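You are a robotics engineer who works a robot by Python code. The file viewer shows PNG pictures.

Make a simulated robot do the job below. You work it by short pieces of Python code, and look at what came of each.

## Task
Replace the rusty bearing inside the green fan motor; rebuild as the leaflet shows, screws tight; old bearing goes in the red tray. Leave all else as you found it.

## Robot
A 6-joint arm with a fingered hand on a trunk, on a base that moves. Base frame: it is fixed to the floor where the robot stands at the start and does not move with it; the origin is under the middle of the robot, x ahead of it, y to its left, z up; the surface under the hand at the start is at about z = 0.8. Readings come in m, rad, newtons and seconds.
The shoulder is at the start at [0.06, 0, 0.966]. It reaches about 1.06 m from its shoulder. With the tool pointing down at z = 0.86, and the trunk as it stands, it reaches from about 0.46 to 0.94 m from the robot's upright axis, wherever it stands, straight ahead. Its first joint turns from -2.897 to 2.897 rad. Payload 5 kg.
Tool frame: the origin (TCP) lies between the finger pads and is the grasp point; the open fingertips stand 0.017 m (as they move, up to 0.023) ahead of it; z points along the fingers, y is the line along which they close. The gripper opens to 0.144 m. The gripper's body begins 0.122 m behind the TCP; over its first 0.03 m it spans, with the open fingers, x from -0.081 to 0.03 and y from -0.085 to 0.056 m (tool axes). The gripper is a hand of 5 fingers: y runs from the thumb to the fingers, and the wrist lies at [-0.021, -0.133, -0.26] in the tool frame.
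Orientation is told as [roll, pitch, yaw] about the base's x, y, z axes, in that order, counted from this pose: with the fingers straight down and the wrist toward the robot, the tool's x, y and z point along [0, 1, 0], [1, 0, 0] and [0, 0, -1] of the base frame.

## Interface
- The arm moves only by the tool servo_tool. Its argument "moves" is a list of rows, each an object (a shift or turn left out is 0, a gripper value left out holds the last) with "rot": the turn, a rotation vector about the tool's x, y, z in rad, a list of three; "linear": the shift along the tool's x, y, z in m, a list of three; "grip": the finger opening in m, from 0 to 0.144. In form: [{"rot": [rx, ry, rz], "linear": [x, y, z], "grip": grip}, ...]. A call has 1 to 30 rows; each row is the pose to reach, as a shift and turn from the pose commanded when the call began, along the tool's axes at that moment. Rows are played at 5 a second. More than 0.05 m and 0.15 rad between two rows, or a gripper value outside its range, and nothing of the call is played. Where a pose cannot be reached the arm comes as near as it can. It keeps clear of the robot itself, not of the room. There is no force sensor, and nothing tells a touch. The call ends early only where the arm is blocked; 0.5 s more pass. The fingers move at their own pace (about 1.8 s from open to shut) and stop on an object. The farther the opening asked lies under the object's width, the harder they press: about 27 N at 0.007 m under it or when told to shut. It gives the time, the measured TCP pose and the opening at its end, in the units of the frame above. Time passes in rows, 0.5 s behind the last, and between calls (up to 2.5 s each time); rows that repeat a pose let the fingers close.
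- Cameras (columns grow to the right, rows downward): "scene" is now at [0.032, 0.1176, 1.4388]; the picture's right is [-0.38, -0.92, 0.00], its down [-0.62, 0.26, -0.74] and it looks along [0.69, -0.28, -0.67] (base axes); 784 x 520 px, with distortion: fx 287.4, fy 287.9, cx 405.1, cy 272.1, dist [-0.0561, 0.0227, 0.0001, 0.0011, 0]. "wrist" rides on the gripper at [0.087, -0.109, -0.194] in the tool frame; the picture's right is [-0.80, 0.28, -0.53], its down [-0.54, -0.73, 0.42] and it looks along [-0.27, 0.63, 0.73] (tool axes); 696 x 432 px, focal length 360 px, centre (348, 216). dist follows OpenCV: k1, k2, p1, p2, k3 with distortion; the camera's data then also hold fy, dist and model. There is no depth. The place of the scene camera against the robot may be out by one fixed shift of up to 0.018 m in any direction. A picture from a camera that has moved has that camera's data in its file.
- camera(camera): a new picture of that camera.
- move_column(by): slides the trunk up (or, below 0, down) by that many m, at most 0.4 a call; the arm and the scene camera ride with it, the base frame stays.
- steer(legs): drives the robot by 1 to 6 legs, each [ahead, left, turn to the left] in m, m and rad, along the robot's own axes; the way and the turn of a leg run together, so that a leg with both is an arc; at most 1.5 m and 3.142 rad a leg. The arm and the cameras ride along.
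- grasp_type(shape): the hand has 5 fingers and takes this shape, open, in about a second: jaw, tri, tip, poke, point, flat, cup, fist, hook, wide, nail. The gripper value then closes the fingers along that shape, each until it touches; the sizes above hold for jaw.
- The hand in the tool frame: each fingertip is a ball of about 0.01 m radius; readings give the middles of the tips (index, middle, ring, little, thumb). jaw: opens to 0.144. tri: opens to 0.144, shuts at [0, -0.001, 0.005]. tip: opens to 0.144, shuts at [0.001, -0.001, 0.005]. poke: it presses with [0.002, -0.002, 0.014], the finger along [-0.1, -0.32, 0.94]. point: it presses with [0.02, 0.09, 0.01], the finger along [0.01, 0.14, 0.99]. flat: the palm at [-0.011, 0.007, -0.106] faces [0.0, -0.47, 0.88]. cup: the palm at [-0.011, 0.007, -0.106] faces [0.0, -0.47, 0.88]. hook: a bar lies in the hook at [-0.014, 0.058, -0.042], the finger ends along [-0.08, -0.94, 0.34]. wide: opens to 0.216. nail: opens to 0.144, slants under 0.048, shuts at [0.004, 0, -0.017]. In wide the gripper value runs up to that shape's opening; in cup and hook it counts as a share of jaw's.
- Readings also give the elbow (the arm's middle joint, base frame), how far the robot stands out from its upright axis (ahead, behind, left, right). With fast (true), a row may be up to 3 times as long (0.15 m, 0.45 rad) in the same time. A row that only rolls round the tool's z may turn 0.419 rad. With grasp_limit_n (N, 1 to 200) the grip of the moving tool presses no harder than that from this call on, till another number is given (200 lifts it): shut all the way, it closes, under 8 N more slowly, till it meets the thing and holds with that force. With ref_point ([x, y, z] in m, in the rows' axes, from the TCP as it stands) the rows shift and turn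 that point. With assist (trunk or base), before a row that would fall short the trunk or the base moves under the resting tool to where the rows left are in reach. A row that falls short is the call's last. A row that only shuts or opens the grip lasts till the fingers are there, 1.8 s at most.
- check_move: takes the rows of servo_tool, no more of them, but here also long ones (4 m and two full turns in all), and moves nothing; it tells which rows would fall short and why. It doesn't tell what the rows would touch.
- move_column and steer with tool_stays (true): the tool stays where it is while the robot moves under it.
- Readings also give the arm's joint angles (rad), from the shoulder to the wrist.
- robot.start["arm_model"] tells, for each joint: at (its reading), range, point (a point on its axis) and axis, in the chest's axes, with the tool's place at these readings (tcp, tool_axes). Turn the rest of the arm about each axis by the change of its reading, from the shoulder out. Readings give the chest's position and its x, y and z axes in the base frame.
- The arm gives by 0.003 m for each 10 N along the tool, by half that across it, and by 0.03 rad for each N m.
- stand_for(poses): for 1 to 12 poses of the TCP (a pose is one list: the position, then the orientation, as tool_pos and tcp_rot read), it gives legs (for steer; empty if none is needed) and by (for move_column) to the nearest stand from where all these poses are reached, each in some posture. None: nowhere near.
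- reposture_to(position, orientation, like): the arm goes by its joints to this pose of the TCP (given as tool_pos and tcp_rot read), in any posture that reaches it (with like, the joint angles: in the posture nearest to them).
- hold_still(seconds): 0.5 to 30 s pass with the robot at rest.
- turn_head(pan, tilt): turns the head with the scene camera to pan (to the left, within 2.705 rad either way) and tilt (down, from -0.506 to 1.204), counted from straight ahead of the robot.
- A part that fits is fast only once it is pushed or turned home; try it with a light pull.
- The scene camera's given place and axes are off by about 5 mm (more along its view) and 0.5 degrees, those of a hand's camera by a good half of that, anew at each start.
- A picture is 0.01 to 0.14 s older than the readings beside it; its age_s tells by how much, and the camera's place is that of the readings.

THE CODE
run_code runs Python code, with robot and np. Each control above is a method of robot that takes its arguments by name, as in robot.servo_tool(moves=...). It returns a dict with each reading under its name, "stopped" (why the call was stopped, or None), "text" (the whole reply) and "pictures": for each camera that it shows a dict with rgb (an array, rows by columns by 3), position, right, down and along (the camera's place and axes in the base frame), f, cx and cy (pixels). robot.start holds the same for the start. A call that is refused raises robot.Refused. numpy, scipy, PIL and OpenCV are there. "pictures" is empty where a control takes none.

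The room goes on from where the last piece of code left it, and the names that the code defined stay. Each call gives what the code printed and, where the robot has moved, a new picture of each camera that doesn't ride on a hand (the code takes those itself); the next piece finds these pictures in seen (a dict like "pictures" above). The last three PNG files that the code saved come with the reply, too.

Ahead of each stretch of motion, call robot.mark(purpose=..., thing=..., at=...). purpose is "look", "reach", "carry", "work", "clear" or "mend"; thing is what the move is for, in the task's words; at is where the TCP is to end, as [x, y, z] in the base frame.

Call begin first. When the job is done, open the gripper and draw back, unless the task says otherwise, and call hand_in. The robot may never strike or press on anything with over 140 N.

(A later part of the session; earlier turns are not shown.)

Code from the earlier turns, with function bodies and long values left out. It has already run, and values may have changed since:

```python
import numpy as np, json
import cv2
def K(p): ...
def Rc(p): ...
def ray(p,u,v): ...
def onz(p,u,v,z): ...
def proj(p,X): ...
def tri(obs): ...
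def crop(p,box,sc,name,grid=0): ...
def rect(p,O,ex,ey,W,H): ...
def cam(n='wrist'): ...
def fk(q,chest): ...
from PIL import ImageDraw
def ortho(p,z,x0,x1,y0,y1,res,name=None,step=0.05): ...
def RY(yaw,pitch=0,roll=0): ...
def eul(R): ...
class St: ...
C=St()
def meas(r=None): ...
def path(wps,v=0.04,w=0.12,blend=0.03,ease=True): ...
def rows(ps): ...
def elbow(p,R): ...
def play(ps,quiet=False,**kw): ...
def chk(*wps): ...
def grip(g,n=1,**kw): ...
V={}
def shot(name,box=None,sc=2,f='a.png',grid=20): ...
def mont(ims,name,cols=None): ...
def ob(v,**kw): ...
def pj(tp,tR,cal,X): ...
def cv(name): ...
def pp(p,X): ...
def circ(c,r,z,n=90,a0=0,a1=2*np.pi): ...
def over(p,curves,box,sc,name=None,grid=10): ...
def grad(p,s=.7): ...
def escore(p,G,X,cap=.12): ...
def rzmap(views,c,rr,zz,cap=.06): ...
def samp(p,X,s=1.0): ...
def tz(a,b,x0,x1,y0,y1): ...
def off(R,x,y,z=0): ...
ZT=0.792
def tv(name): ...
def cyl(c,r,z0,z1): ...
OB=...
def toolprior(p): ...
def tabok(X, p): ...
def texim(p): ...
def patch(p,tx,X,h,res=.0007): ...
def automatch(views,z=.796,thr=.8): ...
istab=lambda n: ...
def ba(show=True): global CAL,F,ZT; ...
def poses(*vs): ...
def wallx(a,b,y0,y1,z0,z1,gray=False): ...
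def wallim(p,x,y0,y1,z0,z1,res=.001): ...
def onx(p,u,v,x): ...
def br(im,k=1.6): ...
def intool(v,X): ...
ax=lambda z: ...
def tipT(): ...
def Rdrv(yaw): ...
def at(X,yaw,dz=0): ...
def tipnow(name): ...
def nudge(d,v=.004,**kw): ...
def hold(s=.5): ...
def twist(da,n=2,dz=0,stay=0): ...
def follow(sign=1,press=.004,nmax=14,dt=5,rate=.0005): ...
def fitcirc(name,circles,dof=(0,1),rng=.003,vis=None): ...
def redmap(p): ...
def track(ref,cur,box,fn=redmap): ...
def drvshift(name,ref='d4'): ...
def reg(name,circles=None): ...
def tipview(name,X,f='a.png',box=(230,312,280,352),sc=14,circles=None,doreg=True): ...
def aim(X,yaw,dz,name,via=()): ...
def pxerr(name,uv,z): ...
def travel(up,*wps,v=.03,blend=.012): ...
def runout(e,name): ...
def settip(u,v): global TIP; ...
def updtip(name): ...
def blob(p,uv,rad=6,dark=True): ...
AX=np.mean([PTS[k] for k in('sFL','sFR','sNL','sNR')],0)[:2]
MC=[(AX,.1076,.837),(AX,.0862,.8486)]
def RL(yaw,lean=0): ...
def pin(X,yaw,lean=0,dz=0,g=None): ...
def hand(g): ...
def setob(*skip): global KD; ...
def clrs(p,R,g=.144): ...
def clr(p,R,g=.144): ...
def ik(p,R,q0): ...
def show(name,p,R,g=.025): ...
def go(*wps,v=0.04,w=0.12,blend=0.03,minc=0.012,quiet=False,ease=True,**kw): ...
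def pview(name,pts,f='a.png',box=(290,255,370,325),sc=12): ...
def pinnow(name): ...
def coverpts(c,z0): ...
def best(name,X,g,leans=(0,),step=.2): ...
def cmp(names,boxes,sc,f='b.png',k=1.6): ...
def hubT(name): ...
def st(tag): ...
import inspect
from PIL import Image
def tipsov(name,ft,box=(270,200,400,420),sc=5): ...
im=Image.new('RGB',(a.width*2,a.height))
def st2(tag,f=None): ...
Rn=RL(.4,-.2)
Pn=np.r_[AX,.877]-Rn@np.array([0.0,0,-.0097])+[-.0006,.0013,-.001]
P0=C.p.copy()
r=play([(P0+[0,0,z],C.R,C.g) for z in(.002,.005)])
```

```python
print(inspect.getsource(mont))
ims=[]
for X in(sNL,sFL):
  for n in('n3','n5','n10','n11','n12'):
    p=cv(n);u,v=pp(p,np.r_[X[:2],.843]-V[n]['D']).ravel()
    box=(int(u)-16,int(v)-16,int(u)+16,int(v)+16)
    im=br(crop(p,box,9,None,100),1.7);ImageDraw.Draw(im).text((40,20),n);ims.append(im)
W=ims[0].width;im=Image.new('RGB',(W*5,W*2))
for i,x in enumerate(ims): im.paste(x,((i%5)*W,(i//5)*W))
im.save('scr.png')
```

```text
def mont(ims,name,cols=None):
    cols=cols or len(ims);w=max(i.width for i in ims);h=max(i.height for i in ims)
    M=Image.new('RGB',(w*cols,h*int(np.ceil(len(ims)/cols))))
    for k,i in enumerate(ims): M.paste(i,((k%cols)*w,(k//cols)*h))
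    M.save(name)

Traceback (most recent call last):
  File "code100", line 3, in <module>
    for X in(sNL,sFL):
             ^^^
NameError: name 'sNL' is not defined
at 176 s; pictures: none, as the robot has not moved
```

```python
SC=dict(FL=np.array([.8724,-.0295]),FR=np.array([.8667,-.1675]),NL=np.array([.7351,-.0242]),NR=np.array([.7296,-.1614]))
ims=[]
for X in(SC['NL'],SC['FL']):
  for n in('n3','n5','n10','n11','n12'):
    p=cv(n);u,v=pp(p,np.r_[X[:2],.843]-V[n]['D']).ravel()
    box=(int(u)-16,int(v)-16,int(u)+16,int(v)+16)
    im=br(crop(p,box,9,None,100),1.7);ImageDraw.Draw(im).text((40,20),n);ims.append(im)
mont(ims,'scr.png',5)
```

```text
at 176 s; pictures: scr.png
```

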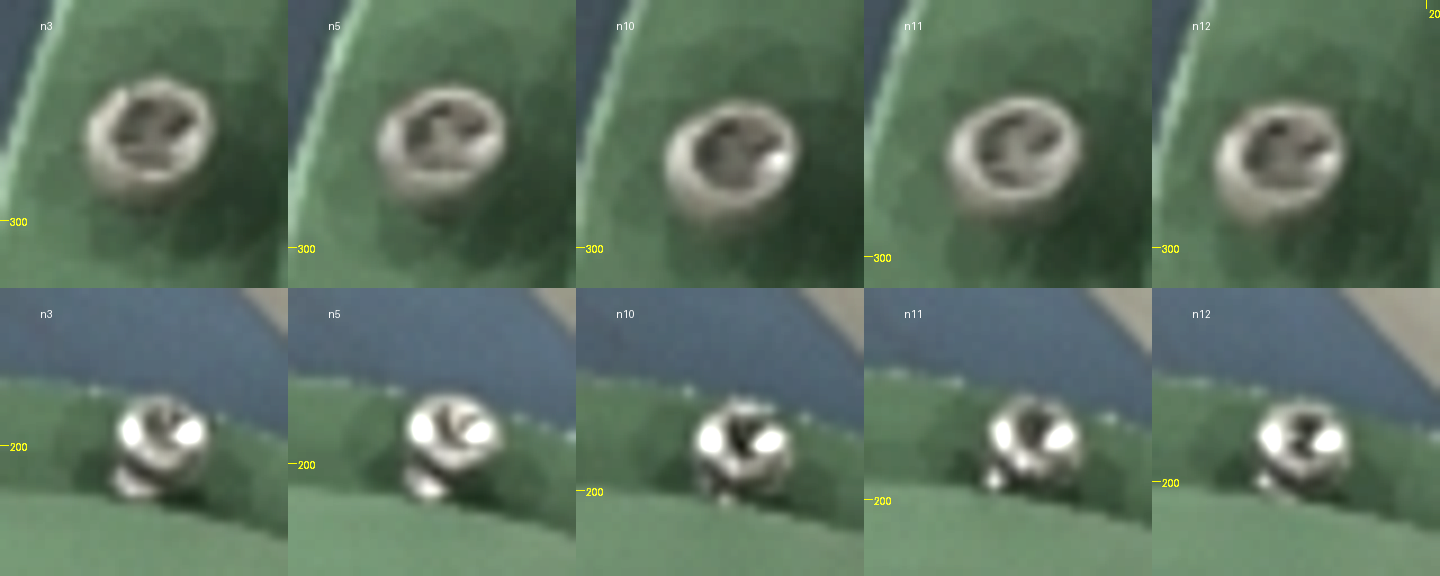

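```python
Rs=RY(.4);Ps=np.r_[AX,.924]+[-.0003,-.0005,0]
robot.mark(purpose='mend',thing='top cover',at=Ps.tolist())
go((C.p+[0,0,.02],C.R,.046),(Ps,Rs,.046),v=.012,w=.08,blend=.008,minc=.01)
r=robot.grasp_type(shape='tri');C.last=r;C.g=.144
r=grip(.03)
def st3(tag,f=None,box=(230,190,420,400)):
    r=C.last;shot(tag,f=None);V[tag]['contact']=True;p=cv(tag)
    D=fitcirc(tag,MC+[(AX,.0272,.8804),(AX,.068,.8602)],dof=(0,1,2));V[tag]['D']=D
    ft=np.array(r['fingertips'])[[0,1,4]];V[tag]['ft']=ft
    print('  ',tag,'w',r['gripper_width'],'ft',(ft*1000).round(1).tolist(),'D',(D*1000).round(1),'axis in tool',((p['tR'].T@(np.r_[AX,p['tp'][2]]-np.r_[D[:2],0]-p['tp']))*1000).round(1))
    if f: br(crop(V[tag],box,5 if box[2]-box[0]<300 else 2,None,20),1.4).save(f)
st3('t0','t0.png',(0,100,560,432))
```

```text
t 178.4 pos [ 0.8005 -0.0954  0.9245] rot [0.001, 0.0, 0.402] w 0.0444 err mm [-0.1  0.8  0.5] mrad [0.9 0.4 2. ] 
t 181.8 pos [ 0.8006 -0.0954  0.9245] rot [0.001, 0.0, 0.402] w 0.0293 err mm [-0.   0.8  0.5] mrad [0.9 0.4 2. ] 
   t0 w 0.0293 ft [[12.0, 24.1, 5.8], [-12.3, 24.3, 6.5], [0.2, -26.2, 4.7]] D [-2.2 -1.4 -0.6] axis in tool [-0.   3.8 -0. ]
at 182 s; pictures: scene, t0.png
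```

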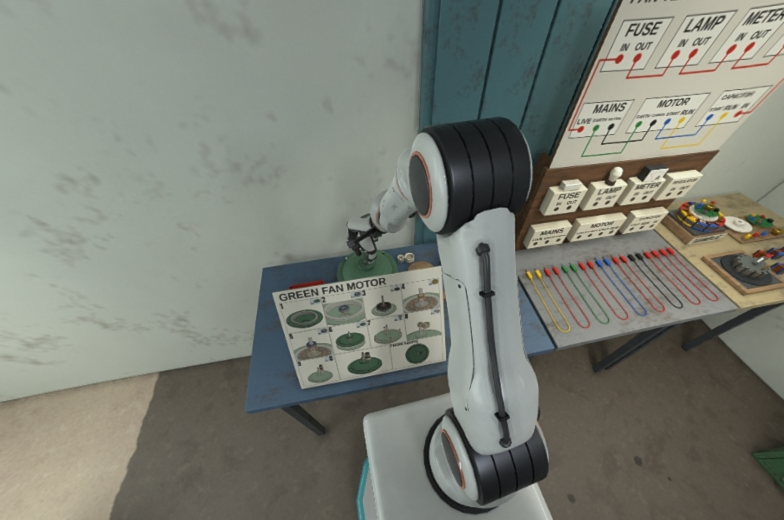

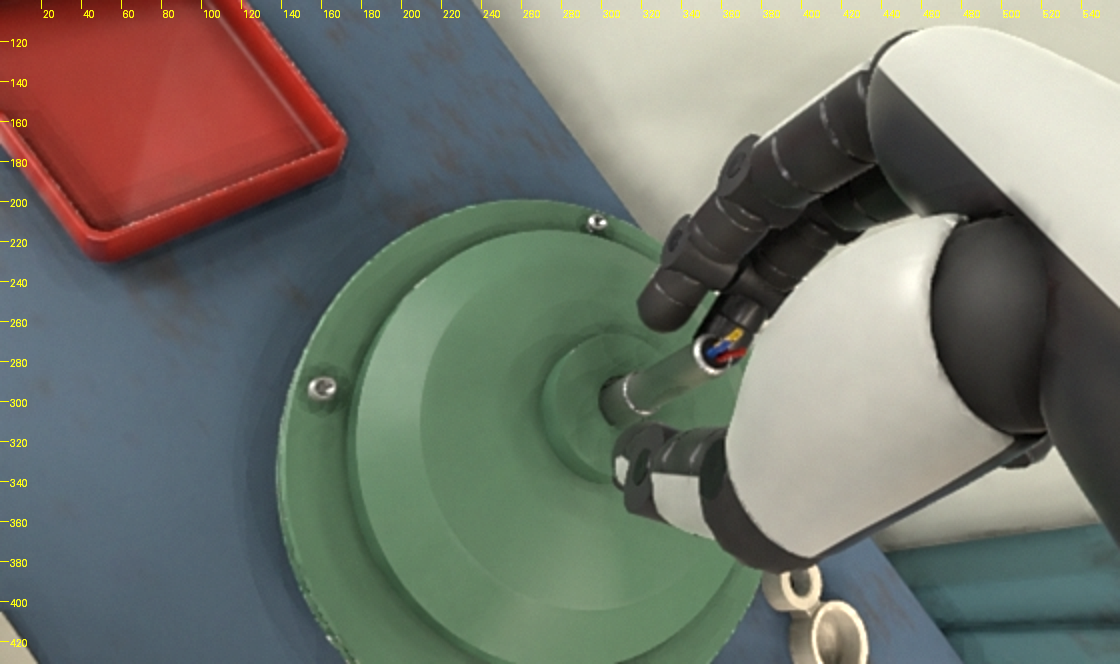

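```python
def oshift(n0,n1,z,box,res=.0005):
    a,b=[np.asarray(ortho(cv(n),z,*box,res,None,0)).astype(np.float32) for n in(n0,n1)]
    f=lambda x:(lambda g:cv2.GaussianBlur(g,(0,0),1.2)-cv2.GaussianBlur(g,(0,0),8))(np.log(x+8)@np.array([1,0,-.6],np.float32))
    A,B=f(a),f(b);m=16
    r=cv2.matchTemplate(B,A[m:-m,m:-m],cv2.TM_CCOEFF_NORMED);i,j=np.unravel_index(r.argmax(),r.shape)
    sub=lambda a,b,c:.5*(a-c)/(a-2*b+c)
    di=i-m+(sub(r[i-1,j],r[i,j],r[i+1,j]) if 0<i<2*m else 0);dj=j-m+(sub(r[i,j-1],r[i,j],r[i,j+1]) if 0<j<2*m else 0)
    return np.array([-di,-dj])*res*1000,r.max()
for n in('ke2','n2','n3','n9','n10','n11','n12','t0'):
    D=V[n].get('D');D=fitcirc(n,MC+[(AX,.0272,.8804),(AX,.068,.8602)],dof=(0,1,2)) if D is None else D
    print(n,'cover seen at',(-D*1000).round(1),'table',oshift('n2',n,ZT,(.76,.91,.025,.065)),'tray',oshift('n2',n,ZT+.02,(.79,.86,.05,.13)))
```

```text
ke2 cover seen at [-0.5 -0.6  2.5] table (array([ 0.846 , -0.4025]), 0.77634287) tray (array([ 0.8324, -0.0961]), 0.9868724)
n2 cover seen at [-1.   0.6  0.2] table (array([ 0.0006, -0.0007]), 1.0) tray (array([0.0018, 0.0049]), 1.0)
n3 cover seen at [-1.3 -0.2  1.2] table (array([ 0.0424, -0.2643]), 0.72382236) tray (array([ 0.1906, -0.6856]), 0.95671827)
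n9 cover seen at [ 0.5 -0.1  0.3] table (array([ 0.8081, -1.606 ]), 0.7266652) tray (array([ 0.9191, -1.9878]), 0.9592981)
n10 cover seen at [0.2 1.1 0.4] table (array([ 0.0566, -0.4035]), 0.7057743) tray (array([ 0.0919, -1.1126]), 0.9685467)
n11 cover seen at [-0.1  1.6  2.1] table (array([1.289, 1.263]), 0.6619575) tray (array([0.988 , 0.6972]), 0.97313124)
n12 cover seen at [2.4 0.5 1.4] table (array([-0.0029, -0.487 ]), 0.71061087) tray (array([ 0.0191, -1.0485]), 0.97063446)
t0 cover seen at [2.2 1.4 0.6] table (array([-0.5549, -0.0812]), 0.8116726) tray (array([-0.4531, -0.1066]), 0.9854364)
at 182 s; pictures: none, as the robot has not moved
```

```python
AX0=np.array(AX).copy();AX=AX0+[.0033,.0007]
print(MC)
MC=[(AX,r_,z_) for c_,r_,z_ in MC]
robot.mark(purpose='work',thing='stator shaft',at=(C.p+[0,0,.006]).tolist())
r=grip(0,grasp_limit_n=40)
st3('t1')
P0=C.p.copy()
r=play([(P0+[0,0,z],C.R,0) for z in(.003,.006)])
st3('t2','t2.png',(0,100,560,432))
```

```text
[(array([ 0.8009, -0.0957]), 0.1076, 0.837), (array([ 0.8009, -0.0957]), 0.0862, 0.8486)]
t 184.3 pos [ 0.8013 -0.0968  0.9233] rot [0.001, 0.002, 0.402] w 0.001 err mm [ 0.7 -0.6 -0.7] mrad [0.1 2.2 2. ] 
   t1 w 0.001 ft [[13.1, 8.7, 5.6], [-11.8, 10.8, 5.6], [0.1, -10.7, 4.3]] D [ 0.8 -0.1  0.3] axis in tool [ 0.4  3.6 -0. ]
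t 185.2 pos [ 0.7997 -0.0979  0.9373] rot [-0.003, -0.01, 0.401] w 0.0 err mm [-0.9 -1.7  7.3] mrad [  1.1 -10.4   1. ] 
   t2 w 0.0 ft [[11.8, 0.7, 4.1], [-14.6, -1.8, -1.6], [0.8, 4.5, -2.1]] D [-6.  -2.9  0.5] axis in tool [ 1.7 12.3  0.1]
at 185 s; pictures: scene, t2.png
```

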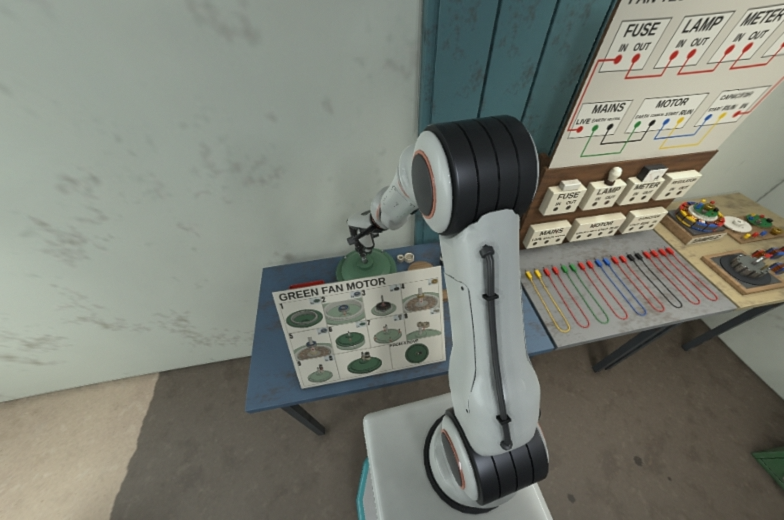

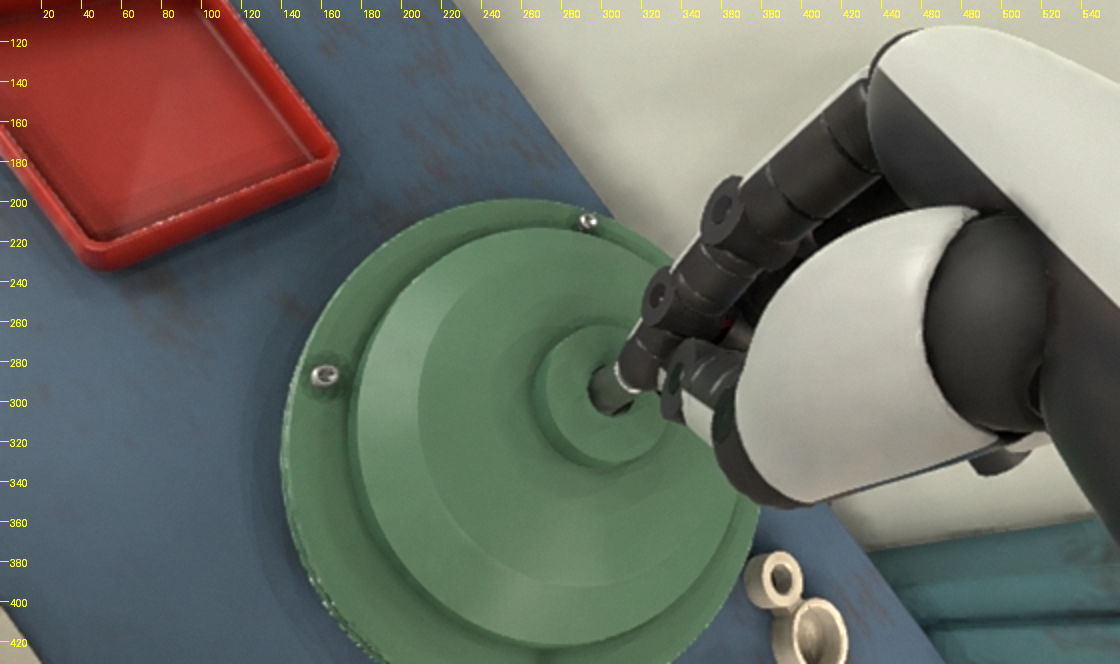

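```python
robot.mark(purpose='mend',thing='stator shaft',at=(C.p+[0,0,.045]).tolist())
P0=C.p.copy()
r=play([(P0+[0,0,z],C.R,g) for z,g in((.008,0),(.018,0),(.028,.004),(.038,.02),(.045,.03),(.045,.03))],grasp_limit_n=10)
st3('t3','t3.png',(0,0,696,432))
print(oshift('n2','t3',ZT,(.76,.91,.035,.07)),oshift('n2','t3',ZT+.02,(.79,.86,.05,.13)))
```

```text
t 186.9 pos [ 0.8023 -0.0969  0.9774] rot [0.0, 0.0, 0.401] w 0.0298 err mm [ 1.7 -0.7  2.4] mrad [0. 0. 1.] 
   t3 w 0.0298 ft [[12.3, 25.4, 5.6], [-12.8, 25.0, 5.5], [-0.3, -26.3, 4.4]] D [-8.1 -2.7 -0.6] axis in tool [ 0.2 11.5  0. ]
(array([ 1.4823, -1.6577]), 0.9772014) (array([ 1.351 , -1.4807]), 0.9442723)
at 187 s; pictures: scene, t3.png
```

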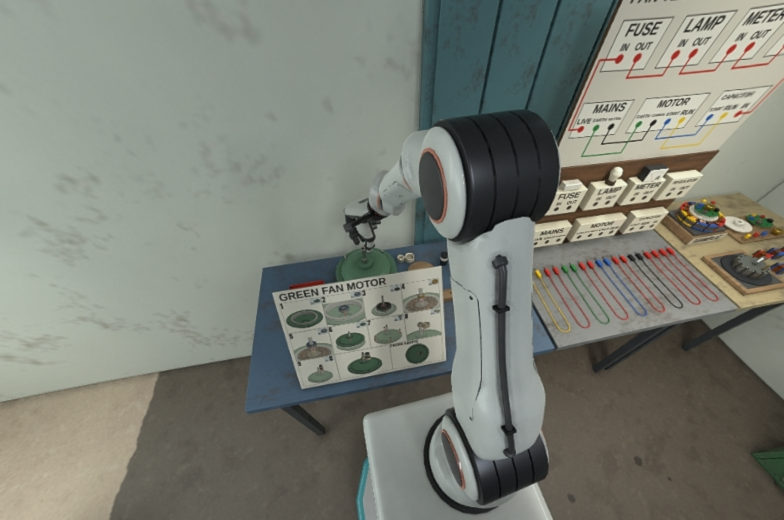

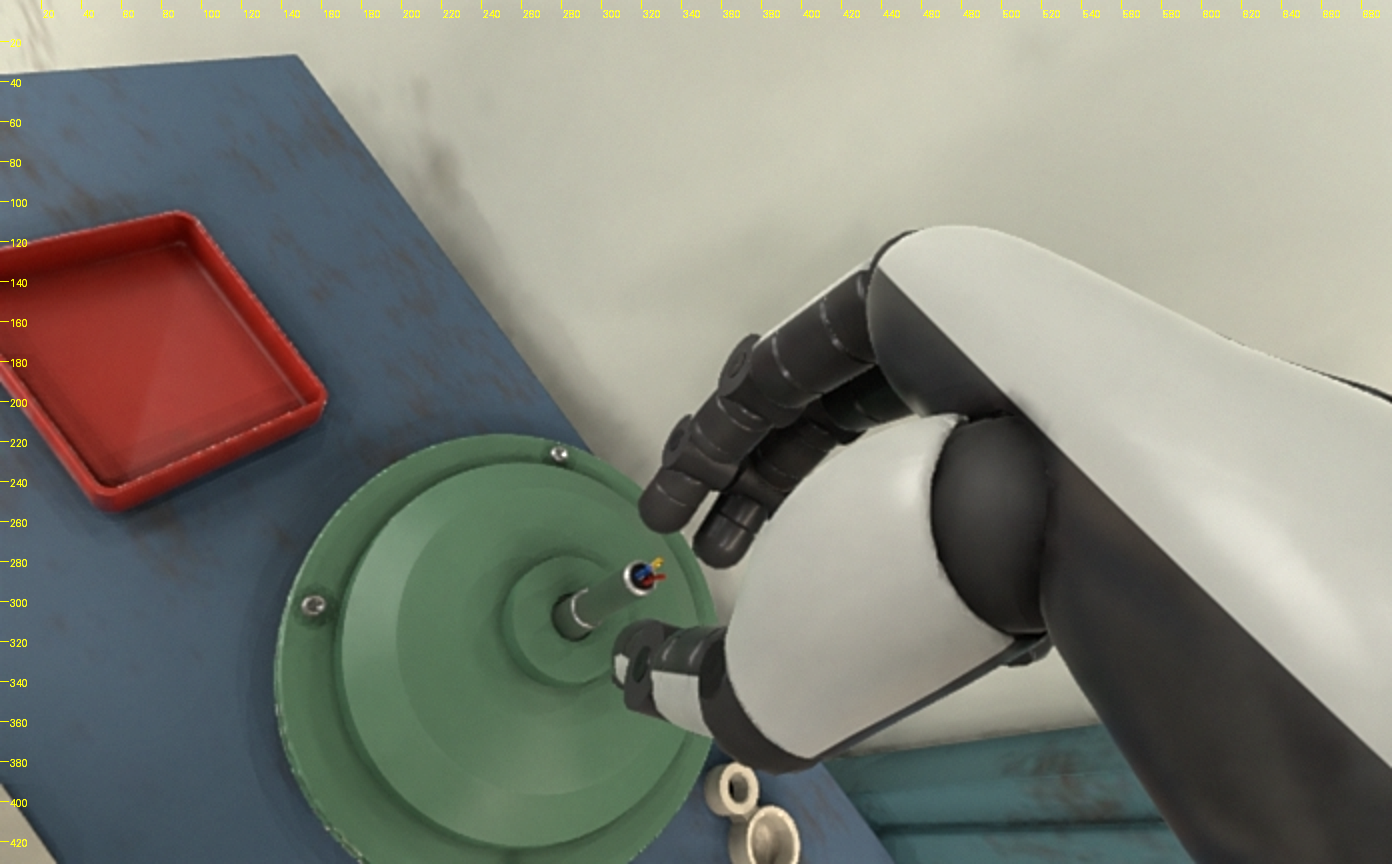

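```python
AX=AX+[.0076,.0036];MC=[(AX,r_,z_) for c_,r_,z_ in MC]
D=reg('t3');print(AX,D)
p=cv('t3')
ims=[]
SA=dict(FL=.748,FR=-.830,NL=2.315,NR=-2.398)
def scr(k,z=.846,da=0): return np.r_[AX+.0973*np.array([np.cos(SA[k]+da),np.sin(SA[k]+da)]),z]
for k in('NL','FL'):
    u,v=pp(p,scr(k)).ravel();box=(int(u)-14,int(v)-14,int(u)+14,int(v)+14)
    ims.append(br(over(p,[circ(scr(k)[:2],.0045,.846,24),circ(scr(k)[:2],.0045,.8415,24),circ(scr(k)[:2],.002,.837,12)],box,20,None,5),1.6))
mont(ims,'scr2.png')
print({k:(len(v)) for k,v in OB.items()})
```

```text
[ 0.8118 -0.0914] [-0.0006  0.0007  0.    ]
{'leaf': 4400, 'red': 256, 'yel': 132, 'block': 500, 'wall': 1792, 'shaft': 96, 'cap': 60, 'coverP': 447, 'rack': 51}
at 187 s; pictures: scr2.png
```

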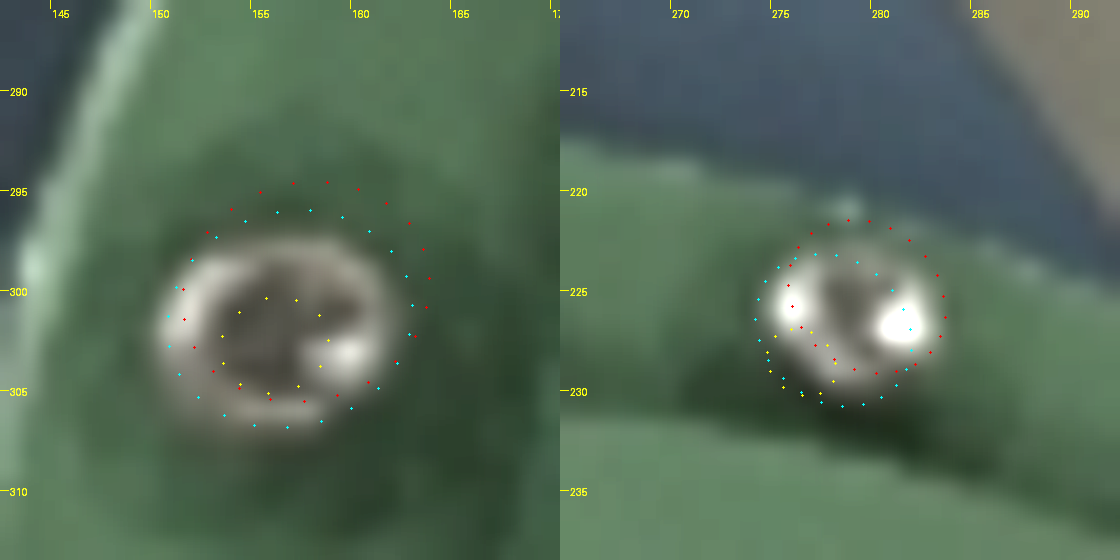

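```python
OB['shaft']=OB['shaft']+np.r_[AX-AX0,0];setob('coverP')
NP=np.array([.003,0,-.0065])
def npose(X,yaw,lean=0,dz=0): R=RL(yaw,lean);return np.array(X,float)+[0,0,dz]-R@NP,R
HOL=dict(h1=(.6555,-.3247),h2=(.6543,-.3546),h3=(.653,-.3847),h4=(.6517,-.4146))
q0=np.array(C.last['joint angles'])
def rep(tag,X,yaw,lean):
    p,R=npose(X,yaw,lean);c=clrs(p,R,.035);k=min(c,key=c.get)
    print(tag,'yaw %.2f lean %.2f'%(yaw,lean),{k:round(v,3) for k,v in c.items() if v<.04},'D %.3f'%elbow(p,R)[2],ik(p,R,q0).round(2))
for k in SA:
    for s in(1,-1):
        yaw=(SA[k]+s*np.pi/2+np.pi)%(2*np.pi)-np.pi
        for lean in(0,.15,-.15): rep(k,scr(k,.837),yaw,lean)
for h in HOL:
    for yaw in(.75,.4,0,-.4,-.8,-2.4,2.3): rep(h,np.r_[HOL[h],.8218],yaw,0)
```

```text
FL yaw 2.32 lean 0.00 {'leaf': -0.006, 'wall': -0.038} D 0.819 [-0.11  1.58  0.    0.16 -0.23  2.18 -2.91]
FL yaw 2.32 lean 0.15 {'leaf': -0.007, 'wall': -0.037} D 0.788 [-0.09  1.5   0.    0.32 -0.07  2.   -2.99]
FL yaw 2.32 lean -0.15 {'leaf': -0.008, 'wall': -0.039} D 0.850 [-0.13  1.65  0.    0.03 -0.34  2.34 -2.84]
FL yaw -0.82 lean 0.00 {'shaft': 0.012} D 0.651 [-0.41  0.98  0.    1.33 -1.15  0.95  1.61]
FL yaw -0.82 lean 0.15 {'wall': 0.03, 'shaft': 0.023} D 0.687 [-0.43  1.07  0.    1.14 -1.13  1.18  1.35]
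FL yaw -0.82 lean -0.15 {'shaft': -0.003} D 0.617 [-0.39  0.91  0.    1.49 -1.25  0.75  1.91]
FR yaw 0.74 lean 0.00 {'wall': 0.003} D 0.623 [ 0.12  0.91  0.    1.46  0.86  0.65 -1.87]
FR yaw 0.74 lean 0.15 {'wall': 0.015} D 0.595 [ 0.07  0.85  0.    1.58  1.09  0.45 -2.05]
FR yaw 0.74 lean -0.15 {'wall': -0.004} D 0.653 [ 0.15  0.99  0.    1.32  0.72  0.85 -1.77]
FR yaw -2.40 lean 0.00 {'leaf': -0.008, 'wall': -0.031, 'shaft': 0.012} D 0.795 [-0.18  1.51  0.    0.31 -1.12  2.3   1.78]
FR yaw -2.40 lean 0.15 {'leaf': -0.006, 'wall': -0.039, 'shaft': 0.023} D 0.816 [-0.15  1.69  0.   -0.05 -1.25  2.63  1.45]
FR yaw -2.40 lean -0.15 {'leaf': -0.01, 'wall': -0.008, 'shaft': -0.003} D 0.777 [-0.23  1.64  0.    0.09 -1.37  2.45  1.7 ]
NL yaw -2.40 lean 0.00 {} D 0.712 [-0.42  1.16  0.    0.98 -0.85  1.98  2.22]
NL yaw -2.40 lean 0.15 {} D 0.725 [-0.37  1.2   0.    0.89 -0.83  2.1   2.02]
NL yaw -2.40 lean -0.15 {} D 0.701 [-0.47  1.13  0.    1.05 -0.89  1.91  2.4 ]
NL yaw 0.74 lean 0.00 {'leaf': -0.002, 'shaft': 0.012} D 0.495 [-0.15  0.66  0.    1.96  1.57  0.4  -2.27]
NL yaw 0.74 lean 0.15 {'leaf': -0.012, 'shaft': 0.023} D 0.475 [-0.22  0.63  0.    2.03  2.11  0.29 -2.78]
NL yaw 0.74 lean -0.15 {'leaf': 0.012, 'shaft': -0.004} D 0.518 [-0.09  0.71  0.    1.88  1.28  0.56 -2.04]
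NR yaw -0.83 lean 0.00 {'leaf': -0.005} D 0.475 [-0.27  0.63  0.    2.03 -1.5   0.68  2.11]
NR yaw -0.83 lean 0.15 {'leaf': 0.02} D 0.508 [-0.3   0.68  0.    1.91 -1.34  0.84  1.8 ]
NR yaw -0.83 lean -0.15 {'leaf': -0.031} D 0.443 [-0.23  0.59  0.    2.13  1.62 -0.56 -0.33]
NR yaw 2.31 lean 0.00 {'shaft': 0.012} D 0.672 [ 0.06  1.03  0.    1.22 -0.07  1.68 -3.07]
NR yaw 2.31 lean 0.15 {'shaft': 0.023} D 0.646 [ 0.1   0.96  0.    1.35  0.07  1.55 -3.19]
NR yaw 2.31 lean -0.15 {'shaft': -0.004} D 0.699 [ 0.02  1.12  0.    1.06 -0.22  1.85 -2.99]
h1 yaw 0.75 lean 0.00 {'rack': 0.001} D 0.467 [ 0.54  0.65  0.    2.05  1.06  0.76 -2.6 ]
h1 yaw 0.40 lean 0.00 {'leaf': 0.016, 'rack': 0.001} D 0.423 [ 0.51  0.59  0.    2.19  1.55  0.58 -2.66]
h1 yaw 0.00 lean 0.00 {'leaf': -0.011, 'rack': 0.003} D 0.384 [ 0.41  0.53  0.    2.31  2.34  0.45 -2.94]
h1 yaw -0.40 lean 0.00 {'leaf': -0.008, 'rack': 0.002} D 0.368 [ 0.27  0.51  0.    2.36  3.24  0.44 -3.34]
h1 yaw -0.80 lean 0.00 {'leaf': -0.037, 'rack': 0.0} D 0.379 [ 0.13  0.53  0.    2.33  1.16 -0.52 -0.28]
h1 yaw -2.40 lean 0.00 {'rack': 0.001} D 0.564 [ 0.03  0.81  0.    1.7  -0.86  1.37  2.29]
h1 yaw 2.30 lean 0.00 {'red': -0.011, 'yel': 0.031, 'rack': 0.001} D 0.624 [ 0.34  0.94  0.    1.46 -0.18  1.6  -3.28]
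h2 yaw 0.75 lean 0.00 {'red': 0.036, 'yel': 0.019, 'rack': 0.001} D 0.481 [ 0.59  0.67  0.    2.    0.98  0.8  -2.58]
h2 yaw 0.40 lean 0.00 {'leaf': 0.038, 'yel': 0.033, 'block': 0.037, 'rack': 0.001} D 0.437 [ 0.57  0.61  0.    2.15  1.44  0.6  -2.61]
h2 yaw 0.00 lean 0.00 {'leaf': -0.011, 'block': 0.03, 'rack': 0.003} D 0.396 [ 0.49  0.55  0.    2.28  2.19  0.45 -2.86]
h2 yaw -0.40 lean 0.00 {'leaf': -0.004, 'red': 0.033, 'block': 0.022, 'rack': 0.002} D 0.376 [ 0.35  0.52  0.    2.34  3.11  0.42 -3.28]
h2 yaw -0.80 lean 0.00 {'leaf': -0.02, 'yel': 0.037, 'block': 0.026, 'rack': 0.001} D 0.383 [ 0.21  0.53  0.    2.32  1.06 -0.5  -0.27]
h2 yaw -2.40 lean 0.00 {'rack': 0.001} D 0.565 [ 0.08  0.82  0.    1.7  -0.89  1.36  2.27]
h2 yaw 2.30 lean 0.00 {'red': -0.011, 'yel': 0.026, 'rack': 0.0} D 0.633 [ 0.39  0.96  0.    1.41 -0.22  1.64 -3.32]
h3 yaw 0.75 lean 0.00 {'red': 0.012, 'yel': -0.0, 'block': 0.02, 'rack': 0.001} D 0.497 [ 0.65  0.7   0.    1.95  0.9   0.84 -2.57]
h3 yaw 0.40 lean 0.00 {'red': 0.019, 'yel': 0.004, 'block': 0.009, 'rack': 0.001} D 0.452 [ 0.63  0.63  0.    2.1   1.33  0.63 -2.57]
h3 yaw 0.00 lean 0.00 {'leaf': 0.007, 'red': 0.011, 'yel': 0.021, 'block': 0.001, 'rack': 0.003} D 0.409 [ 0.56  0.57  0.    2.23  2.05  0.46 -2.78]
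h3 yaw -0.40 lean 0.00 {'leaf': -0.004, 'red': 0.006, 'yel': 0.022, 'block': -0.005, 'rack': 0.002} D 0.385 [ 0.43  0.54  0.    2.31  2.99  0.4  -3.22]
h3 yaw -0.80 lean 0.00 {'leaf': -0.002, 'red': 0.028, 'yel': 0.009, 'block': -0.003, 'rack': 0.001} D 0.389 [ 0.29  0.54  0.    2.3   0.97 -0.47 -0.26]
h3 yaw -2.40 lean 0.00 {'block': 0.024, 'rack': 0.001} D 0.567 [ 0.14  0.82  0.    1.69 -0.91  1.34  2.24]
h3 yaw 2.30 lean 0.00 {'red': -0.015, 'yel': 0.034, 'block': 0.028, 'rack': 0.0} D 0.644 [ 0.43  0.98  0.    1.36 -0.27  1.69 -3.36]
h4 yaw 0.75 lean 0.00 {'red': -0.007, 'yel': -0.014, 'block': -0.002, 'rack': 0.0} D 0.515 [ 0.69  0.73  0.    1.89  0.82  0.88 -2.55]
h4 yaw 0.40 lean 0.00 {'red': -0.006, 'yel': -0.013, 'block': -0.007, 'rack': 0.001} D 0.469 [ 0.68  0.65  0.    2.04  1.23  0.66 -2.53]
h4 yaw 0.00 lean 0.00 {'leaf': 0.035, 'red': -0.016, 'yel': -0.008, 'block': -0.006, 'rack': 0.003} D 0.424 [ 0.62  0.59  0.    2.19  1.91  0.46 -2.69]
h4 yaw -0.40 lean 0.00 {'leaf': 0.003, 'red': -0.004, 'yel': -0.003, 'block': -0.005, 'rack': 0.002} D 0.397 [ 0.5   0.55  0.    2.27  2.85  0.38 -3.14]
h4 yaw -0.80 lean 0.00 {'leaf': 0.024, 'red': 0.009, 'yel': -0.015, 'block': -0.004, 'rack': 0.001} D 0.397 [ 0.36  0.55  0.    2.27  0.87 -0.44 -0.26]
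h4 yaw -2.40 lean 0.00 {'red': 0.038, 'yel': 0.015, 'block': -0.004, 'rack': 0.001} D 0.570 [ 0.19  0.83  0.    1.68 -0.94  1.33  2.21]
h4 yaw 2.30 lean 0.00 {'red': -0.023, 'block': 0.001, 'rack': 0.0} D 0.656 [ 0.48  1.01  0.    1.3  -0.31  1.73 -3.41]
at 187 s; pictures: none, as the robot has not moved
```

```python
r=robot.grasp_type(shape='nail');C.last=r;C.g=.144
LE=.13
pH,RH=npose(scr('FR',.837),.74,LE,.016)
robot.mark(purpose='reach',thing='screw (far right)',at=npose(scr('FR',.837),.74,LE)[0].tolist())
mid=pH+[-.005,.003,.115]
go((mid,RH,.02),(pH+[0,0,.04],RH,.02),(pH,RH,.02),v=.022,w=.08,blend=.02,minc=.008,grasp_limit_n=5)
print(C.last['fingertips'])
def nview(name,pts,f=None,box=(300,240,390,330),sc=10,doreg=True):
    shot(name,f=None)
    if doreg: D=reg(name)
    p=cv(name);ft=np.array(C.last['fingertips'])[[0,4]];V[name]['ft']=ft
    W=p['tp']+ft@p['tR'].T;N=p['tp']+p['tR']@np.r_[ft[:,:2].mean(0),NP[2]]
    print(name,'D',(D*1000).round(1) if doreg else '','nail mid',N.round(4),'ft',(ft*1000).round(1).tolist())
    im=br(over(p,list(pts)+[W,N],box,sc,None,10),1.7)
    if f: im.save(f)
    return N
X=scr('FR');nview('a0',[circ(X[:2],.004,.846,24),circ(X[:2],.004,.8415,24)],'a0.png')
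br(crop(V['a0'],(0,0,696,432),2,None,50),1.3).save('a0f.png');print(X)
```

```text
t 190.6 pos [ 0.8811 -0.1663  0.8474] rot [-0.128, 0.0, 0.74] w 0.0216 err mm [ 1.  -0.3  0.5] mrad [1.5 1.3 0. ] 
[[0.0041, 0.0193, -0.0166], [-0.0129, -0.0048, -0.0671], [-0.0352, -0.0093, -0.0786], [-0.051, -0.0114, -0.0892], [0.0034, -0.0229, -0.0181]]
a0 D [0.3 0.4 0. ] nail mid [ 0.8762 -0.1639  0.8526] ft [[4.1, 19.3, -16.6], [3.4, -22.9, -18.1]]
[ 0.8775 -0.1632  0.846 ]
at 191 s; pictures: scene, a0.png, a0f.png
```

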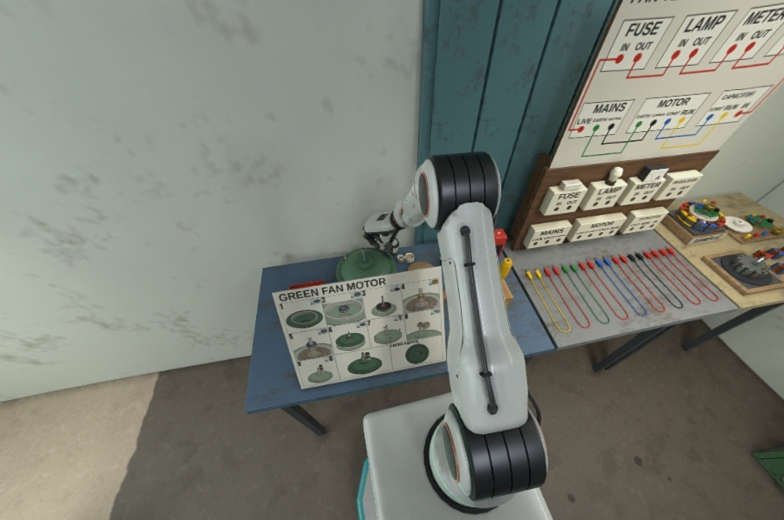

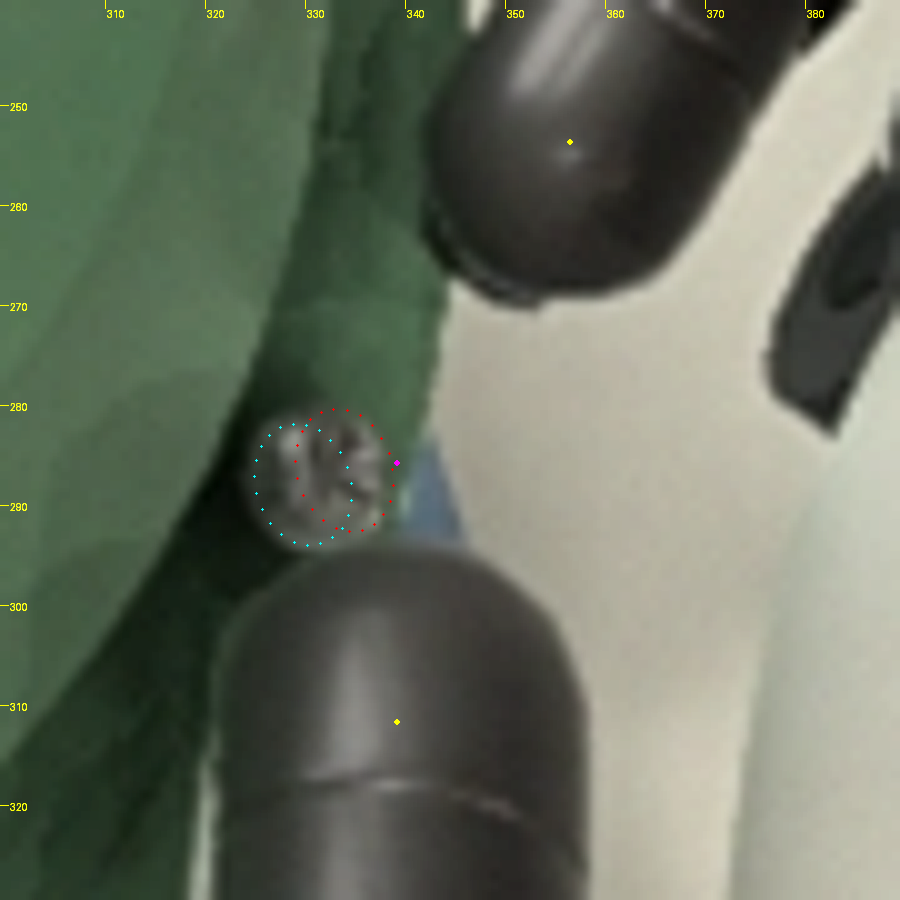

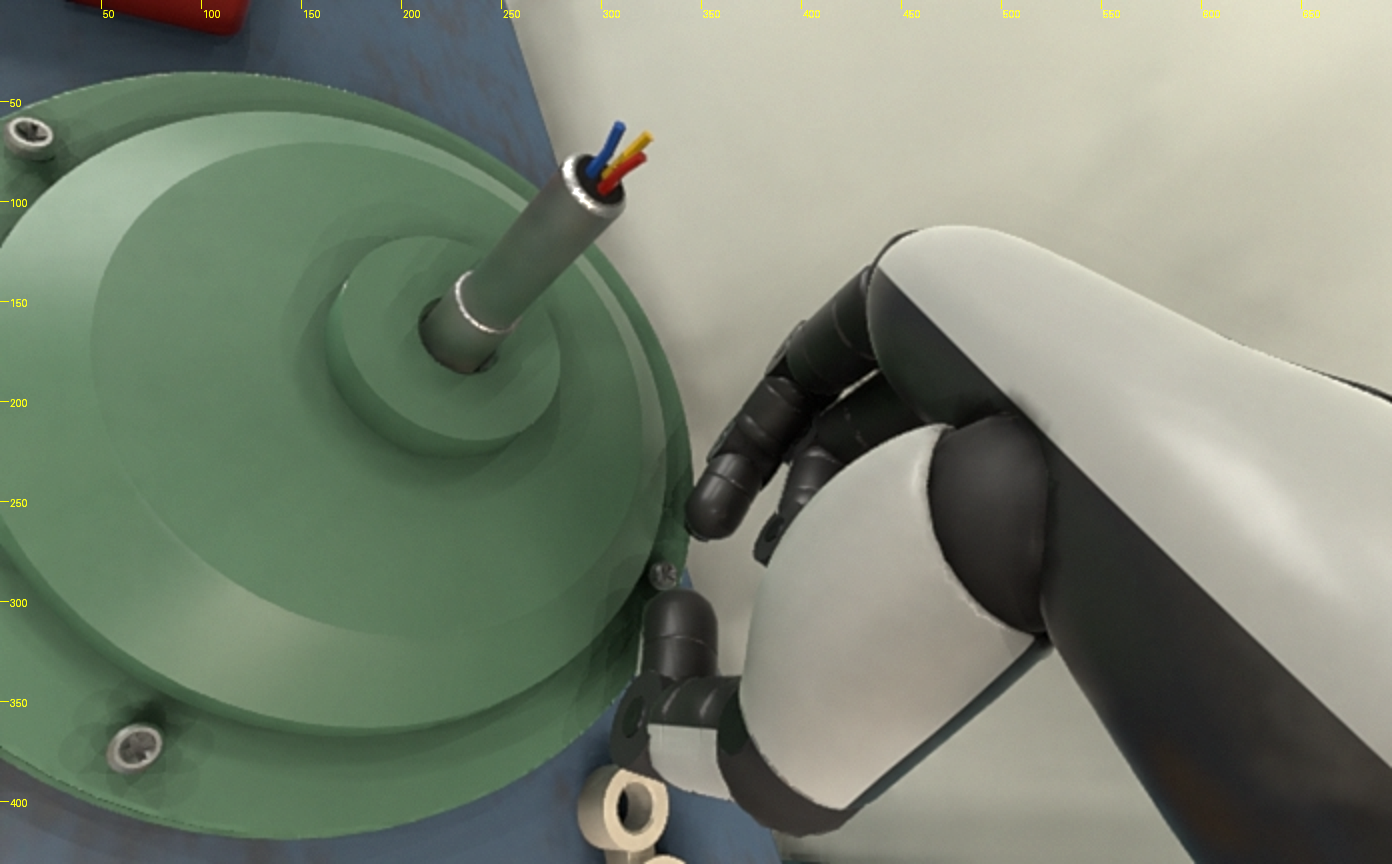

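```python
P0=C.p+[.0013,.0007,0]
play([(P0+[0,0,z],C.R,.02) for z in(-.003,-.008,-.013,-.0165)])
nview('a1',[circ(X[:2],.004,.846,24),circ(X[:2],.004,.8415,24)],'a1.png')
```

```text
t 191.7 pos [ 0.883  -0.1653  0.8356] rot [-0.128, -0.003, 0.738] w 0.0209 err mm [ 1.6 -0.   5.2] mrad [ 3.5 -0.9 -2. ] 
a1 D [ 0.3 -0.8  0. ] nail mid [ 0.8793 -0.1635  0.8413] ft [[3.6, 19.4, -16.8], [2.7, -20.8, -18.1]]
at 192 s; pictures: scene, a1.png
```

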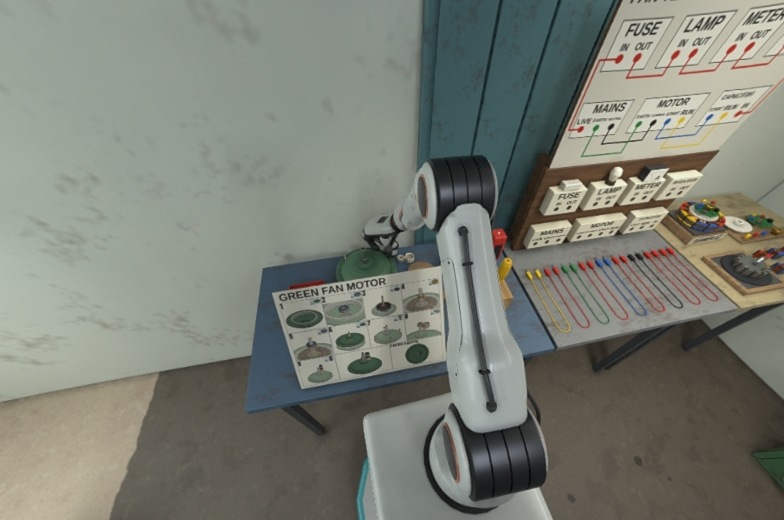

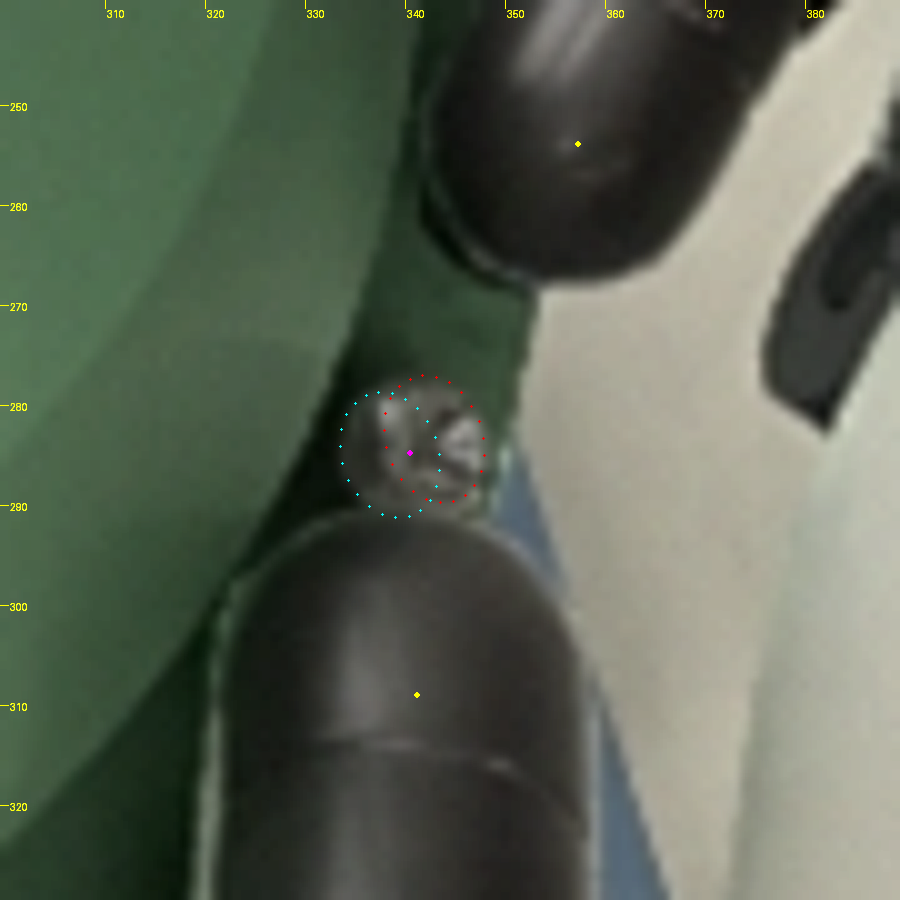

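```python
P0=C.p+[-.0014,.0002,.0015]
r=play([(P0,C.R,.02),(P0,C.R,0)],grasp_limit_n=5)
r=grip(0)
nview('a2',[circ(X[:2],.004,.846,24),circ(X[:2],.004,.8415,24)],'a2.png')
```

```text
t 192.5 pos [ 0.8813 -0.1649  0.8356] rot [-0.128, -0.003, 0.738] w 0.0084 err mm [1.3 0.2 3.7] mrad [ 3.5 -0.9 -2. ] 
t 193.2 pos [ 0.8812 -0.1654  0.8346] rot [-0.128, -0.001, 0.738] w 0.0041 err mm [ 1.2 -0.3  2.7] mrad [ 2.2  0.6 -2. ] 
a2 D [0.4 0.2 0. ] nail mid [ 0.876  -0.1632  0.8397] ft [[5.0, 8.7, -17.7], [3.4, -13.7, -18.6]]
at 193 s; pictures: scene, a2.png
```

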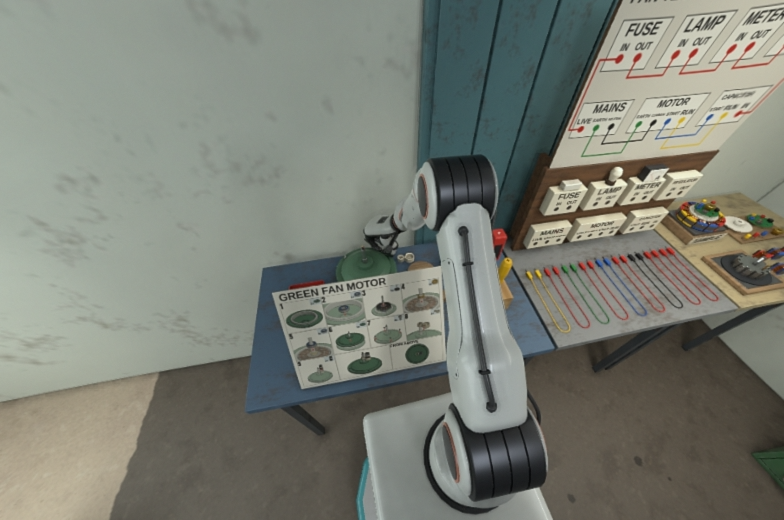

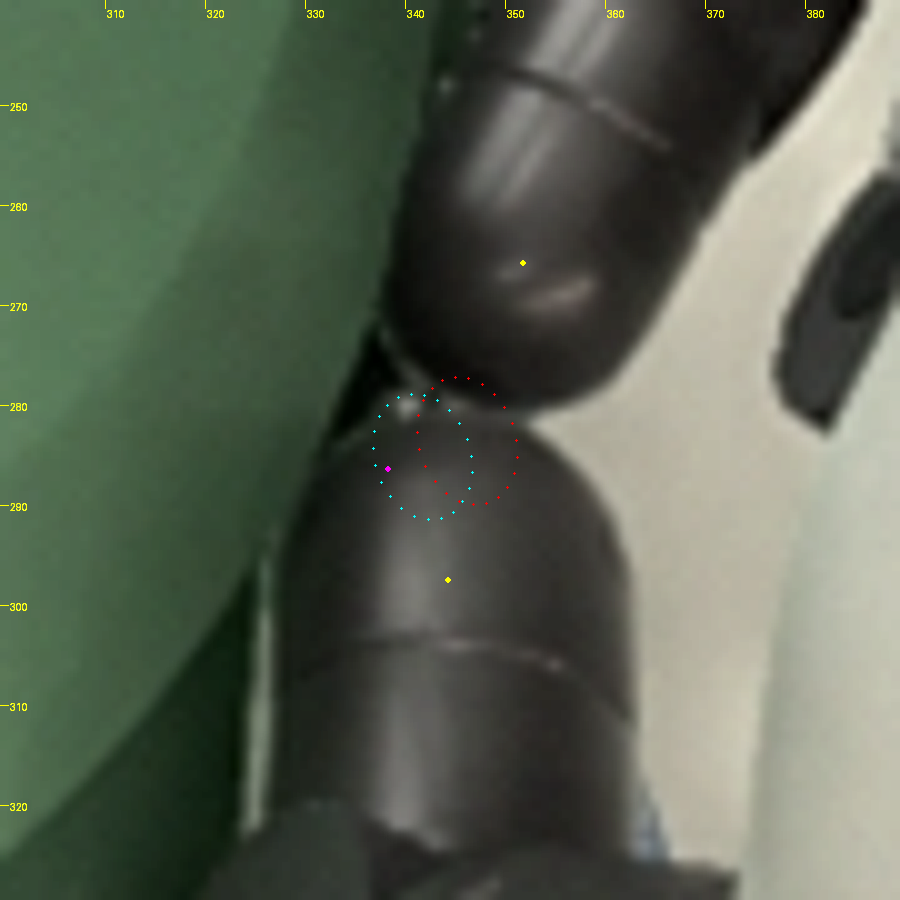

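```python
P0=C.p.copy()
robot.mark(purpose='carry',thing='screw (far right)',at=(P0+[0,0,.028]).tolist())
r=play([(P0+[0,0,z],C.R,0) for z in(.005,.012,.02,.028)])
nview('a3',[circ(X[:2],.004,.846,24),circ(X[:2],.002,.837,24)],'a3.png')
```

```text
t 194.6 pos [ 0.8795 -0.1656  0.8625] rot [-0.127, 0.002, 0.739] w 0.0012 err mm [-0.5 -0.5  2.6] mrad [ 0.9  3.5 -1. ] 
a3 D [ 0.9 -0.3  0. ] nail mid [ 0.8744 -0.1636  0.8682] ft [[5.2, 8.7, -15.6], [4.2, -13.5, -18.4]]
at 195 s; pictures: scene, a3.png
```

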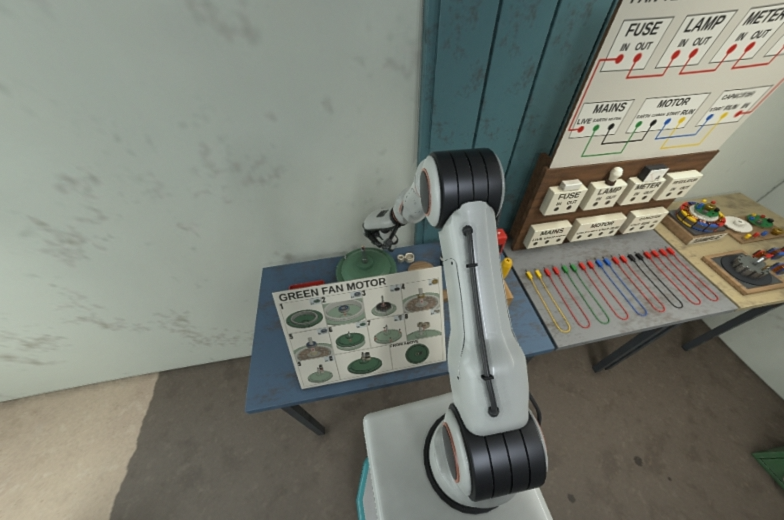

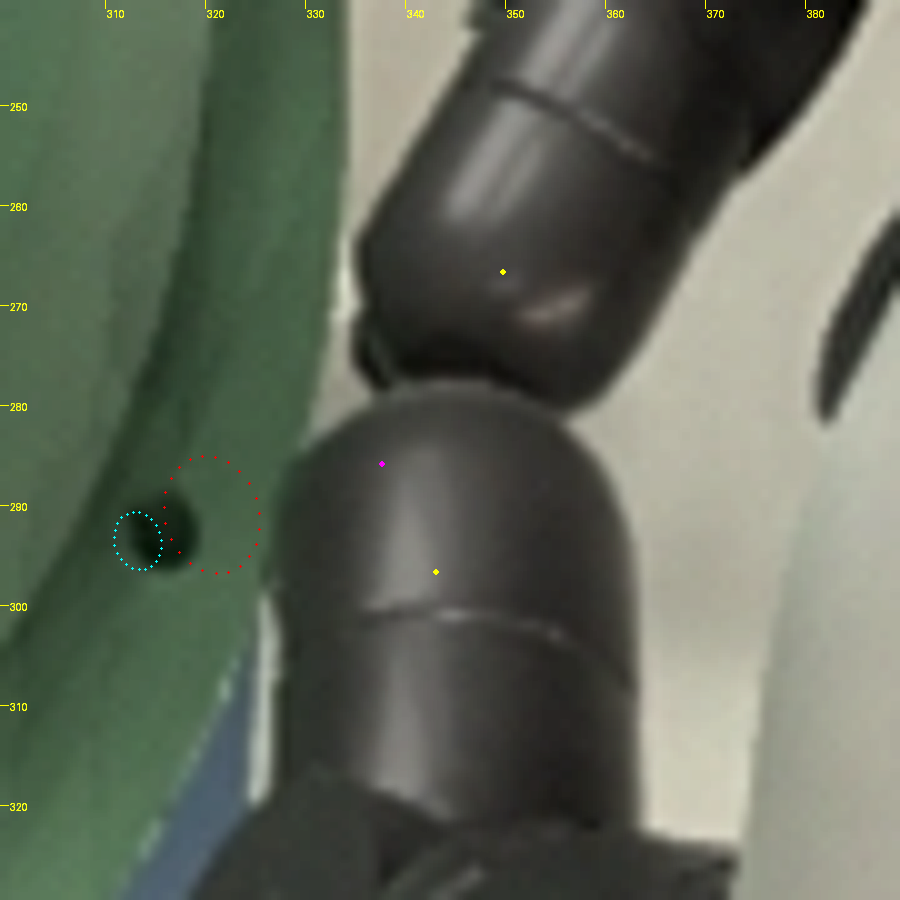

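```python
p=cv('a3')
N=p['tp']+p['tR']@np.array([.0047,-.0024,-.004])
for L in(0,.005,.01,.015,.02): print(L,pp(p,N-[0,0,L]).round(1))
br(crop(V['a3'],(0,0,696,432),2,None,50),1.4).save('a3f.png')
br(crop(V['a3'],(310,265,360,315),18,None,5),2.2).save('a3z.png')
s=robot.camera(camera='scene')['pictures']['scene']
br(crop(s,(340,210,440,290),10,None,10),1.3).save('a3s.png')
```

```text
0 [335.7 287. ]
0.005 [331.  288.6]
0.01 [326.5 290.2]
0.015 [322.  291.8]
0.02 [317.7 293.3]
at 195 s; pictures: a3f.png, a3z.png, a3s.png
```

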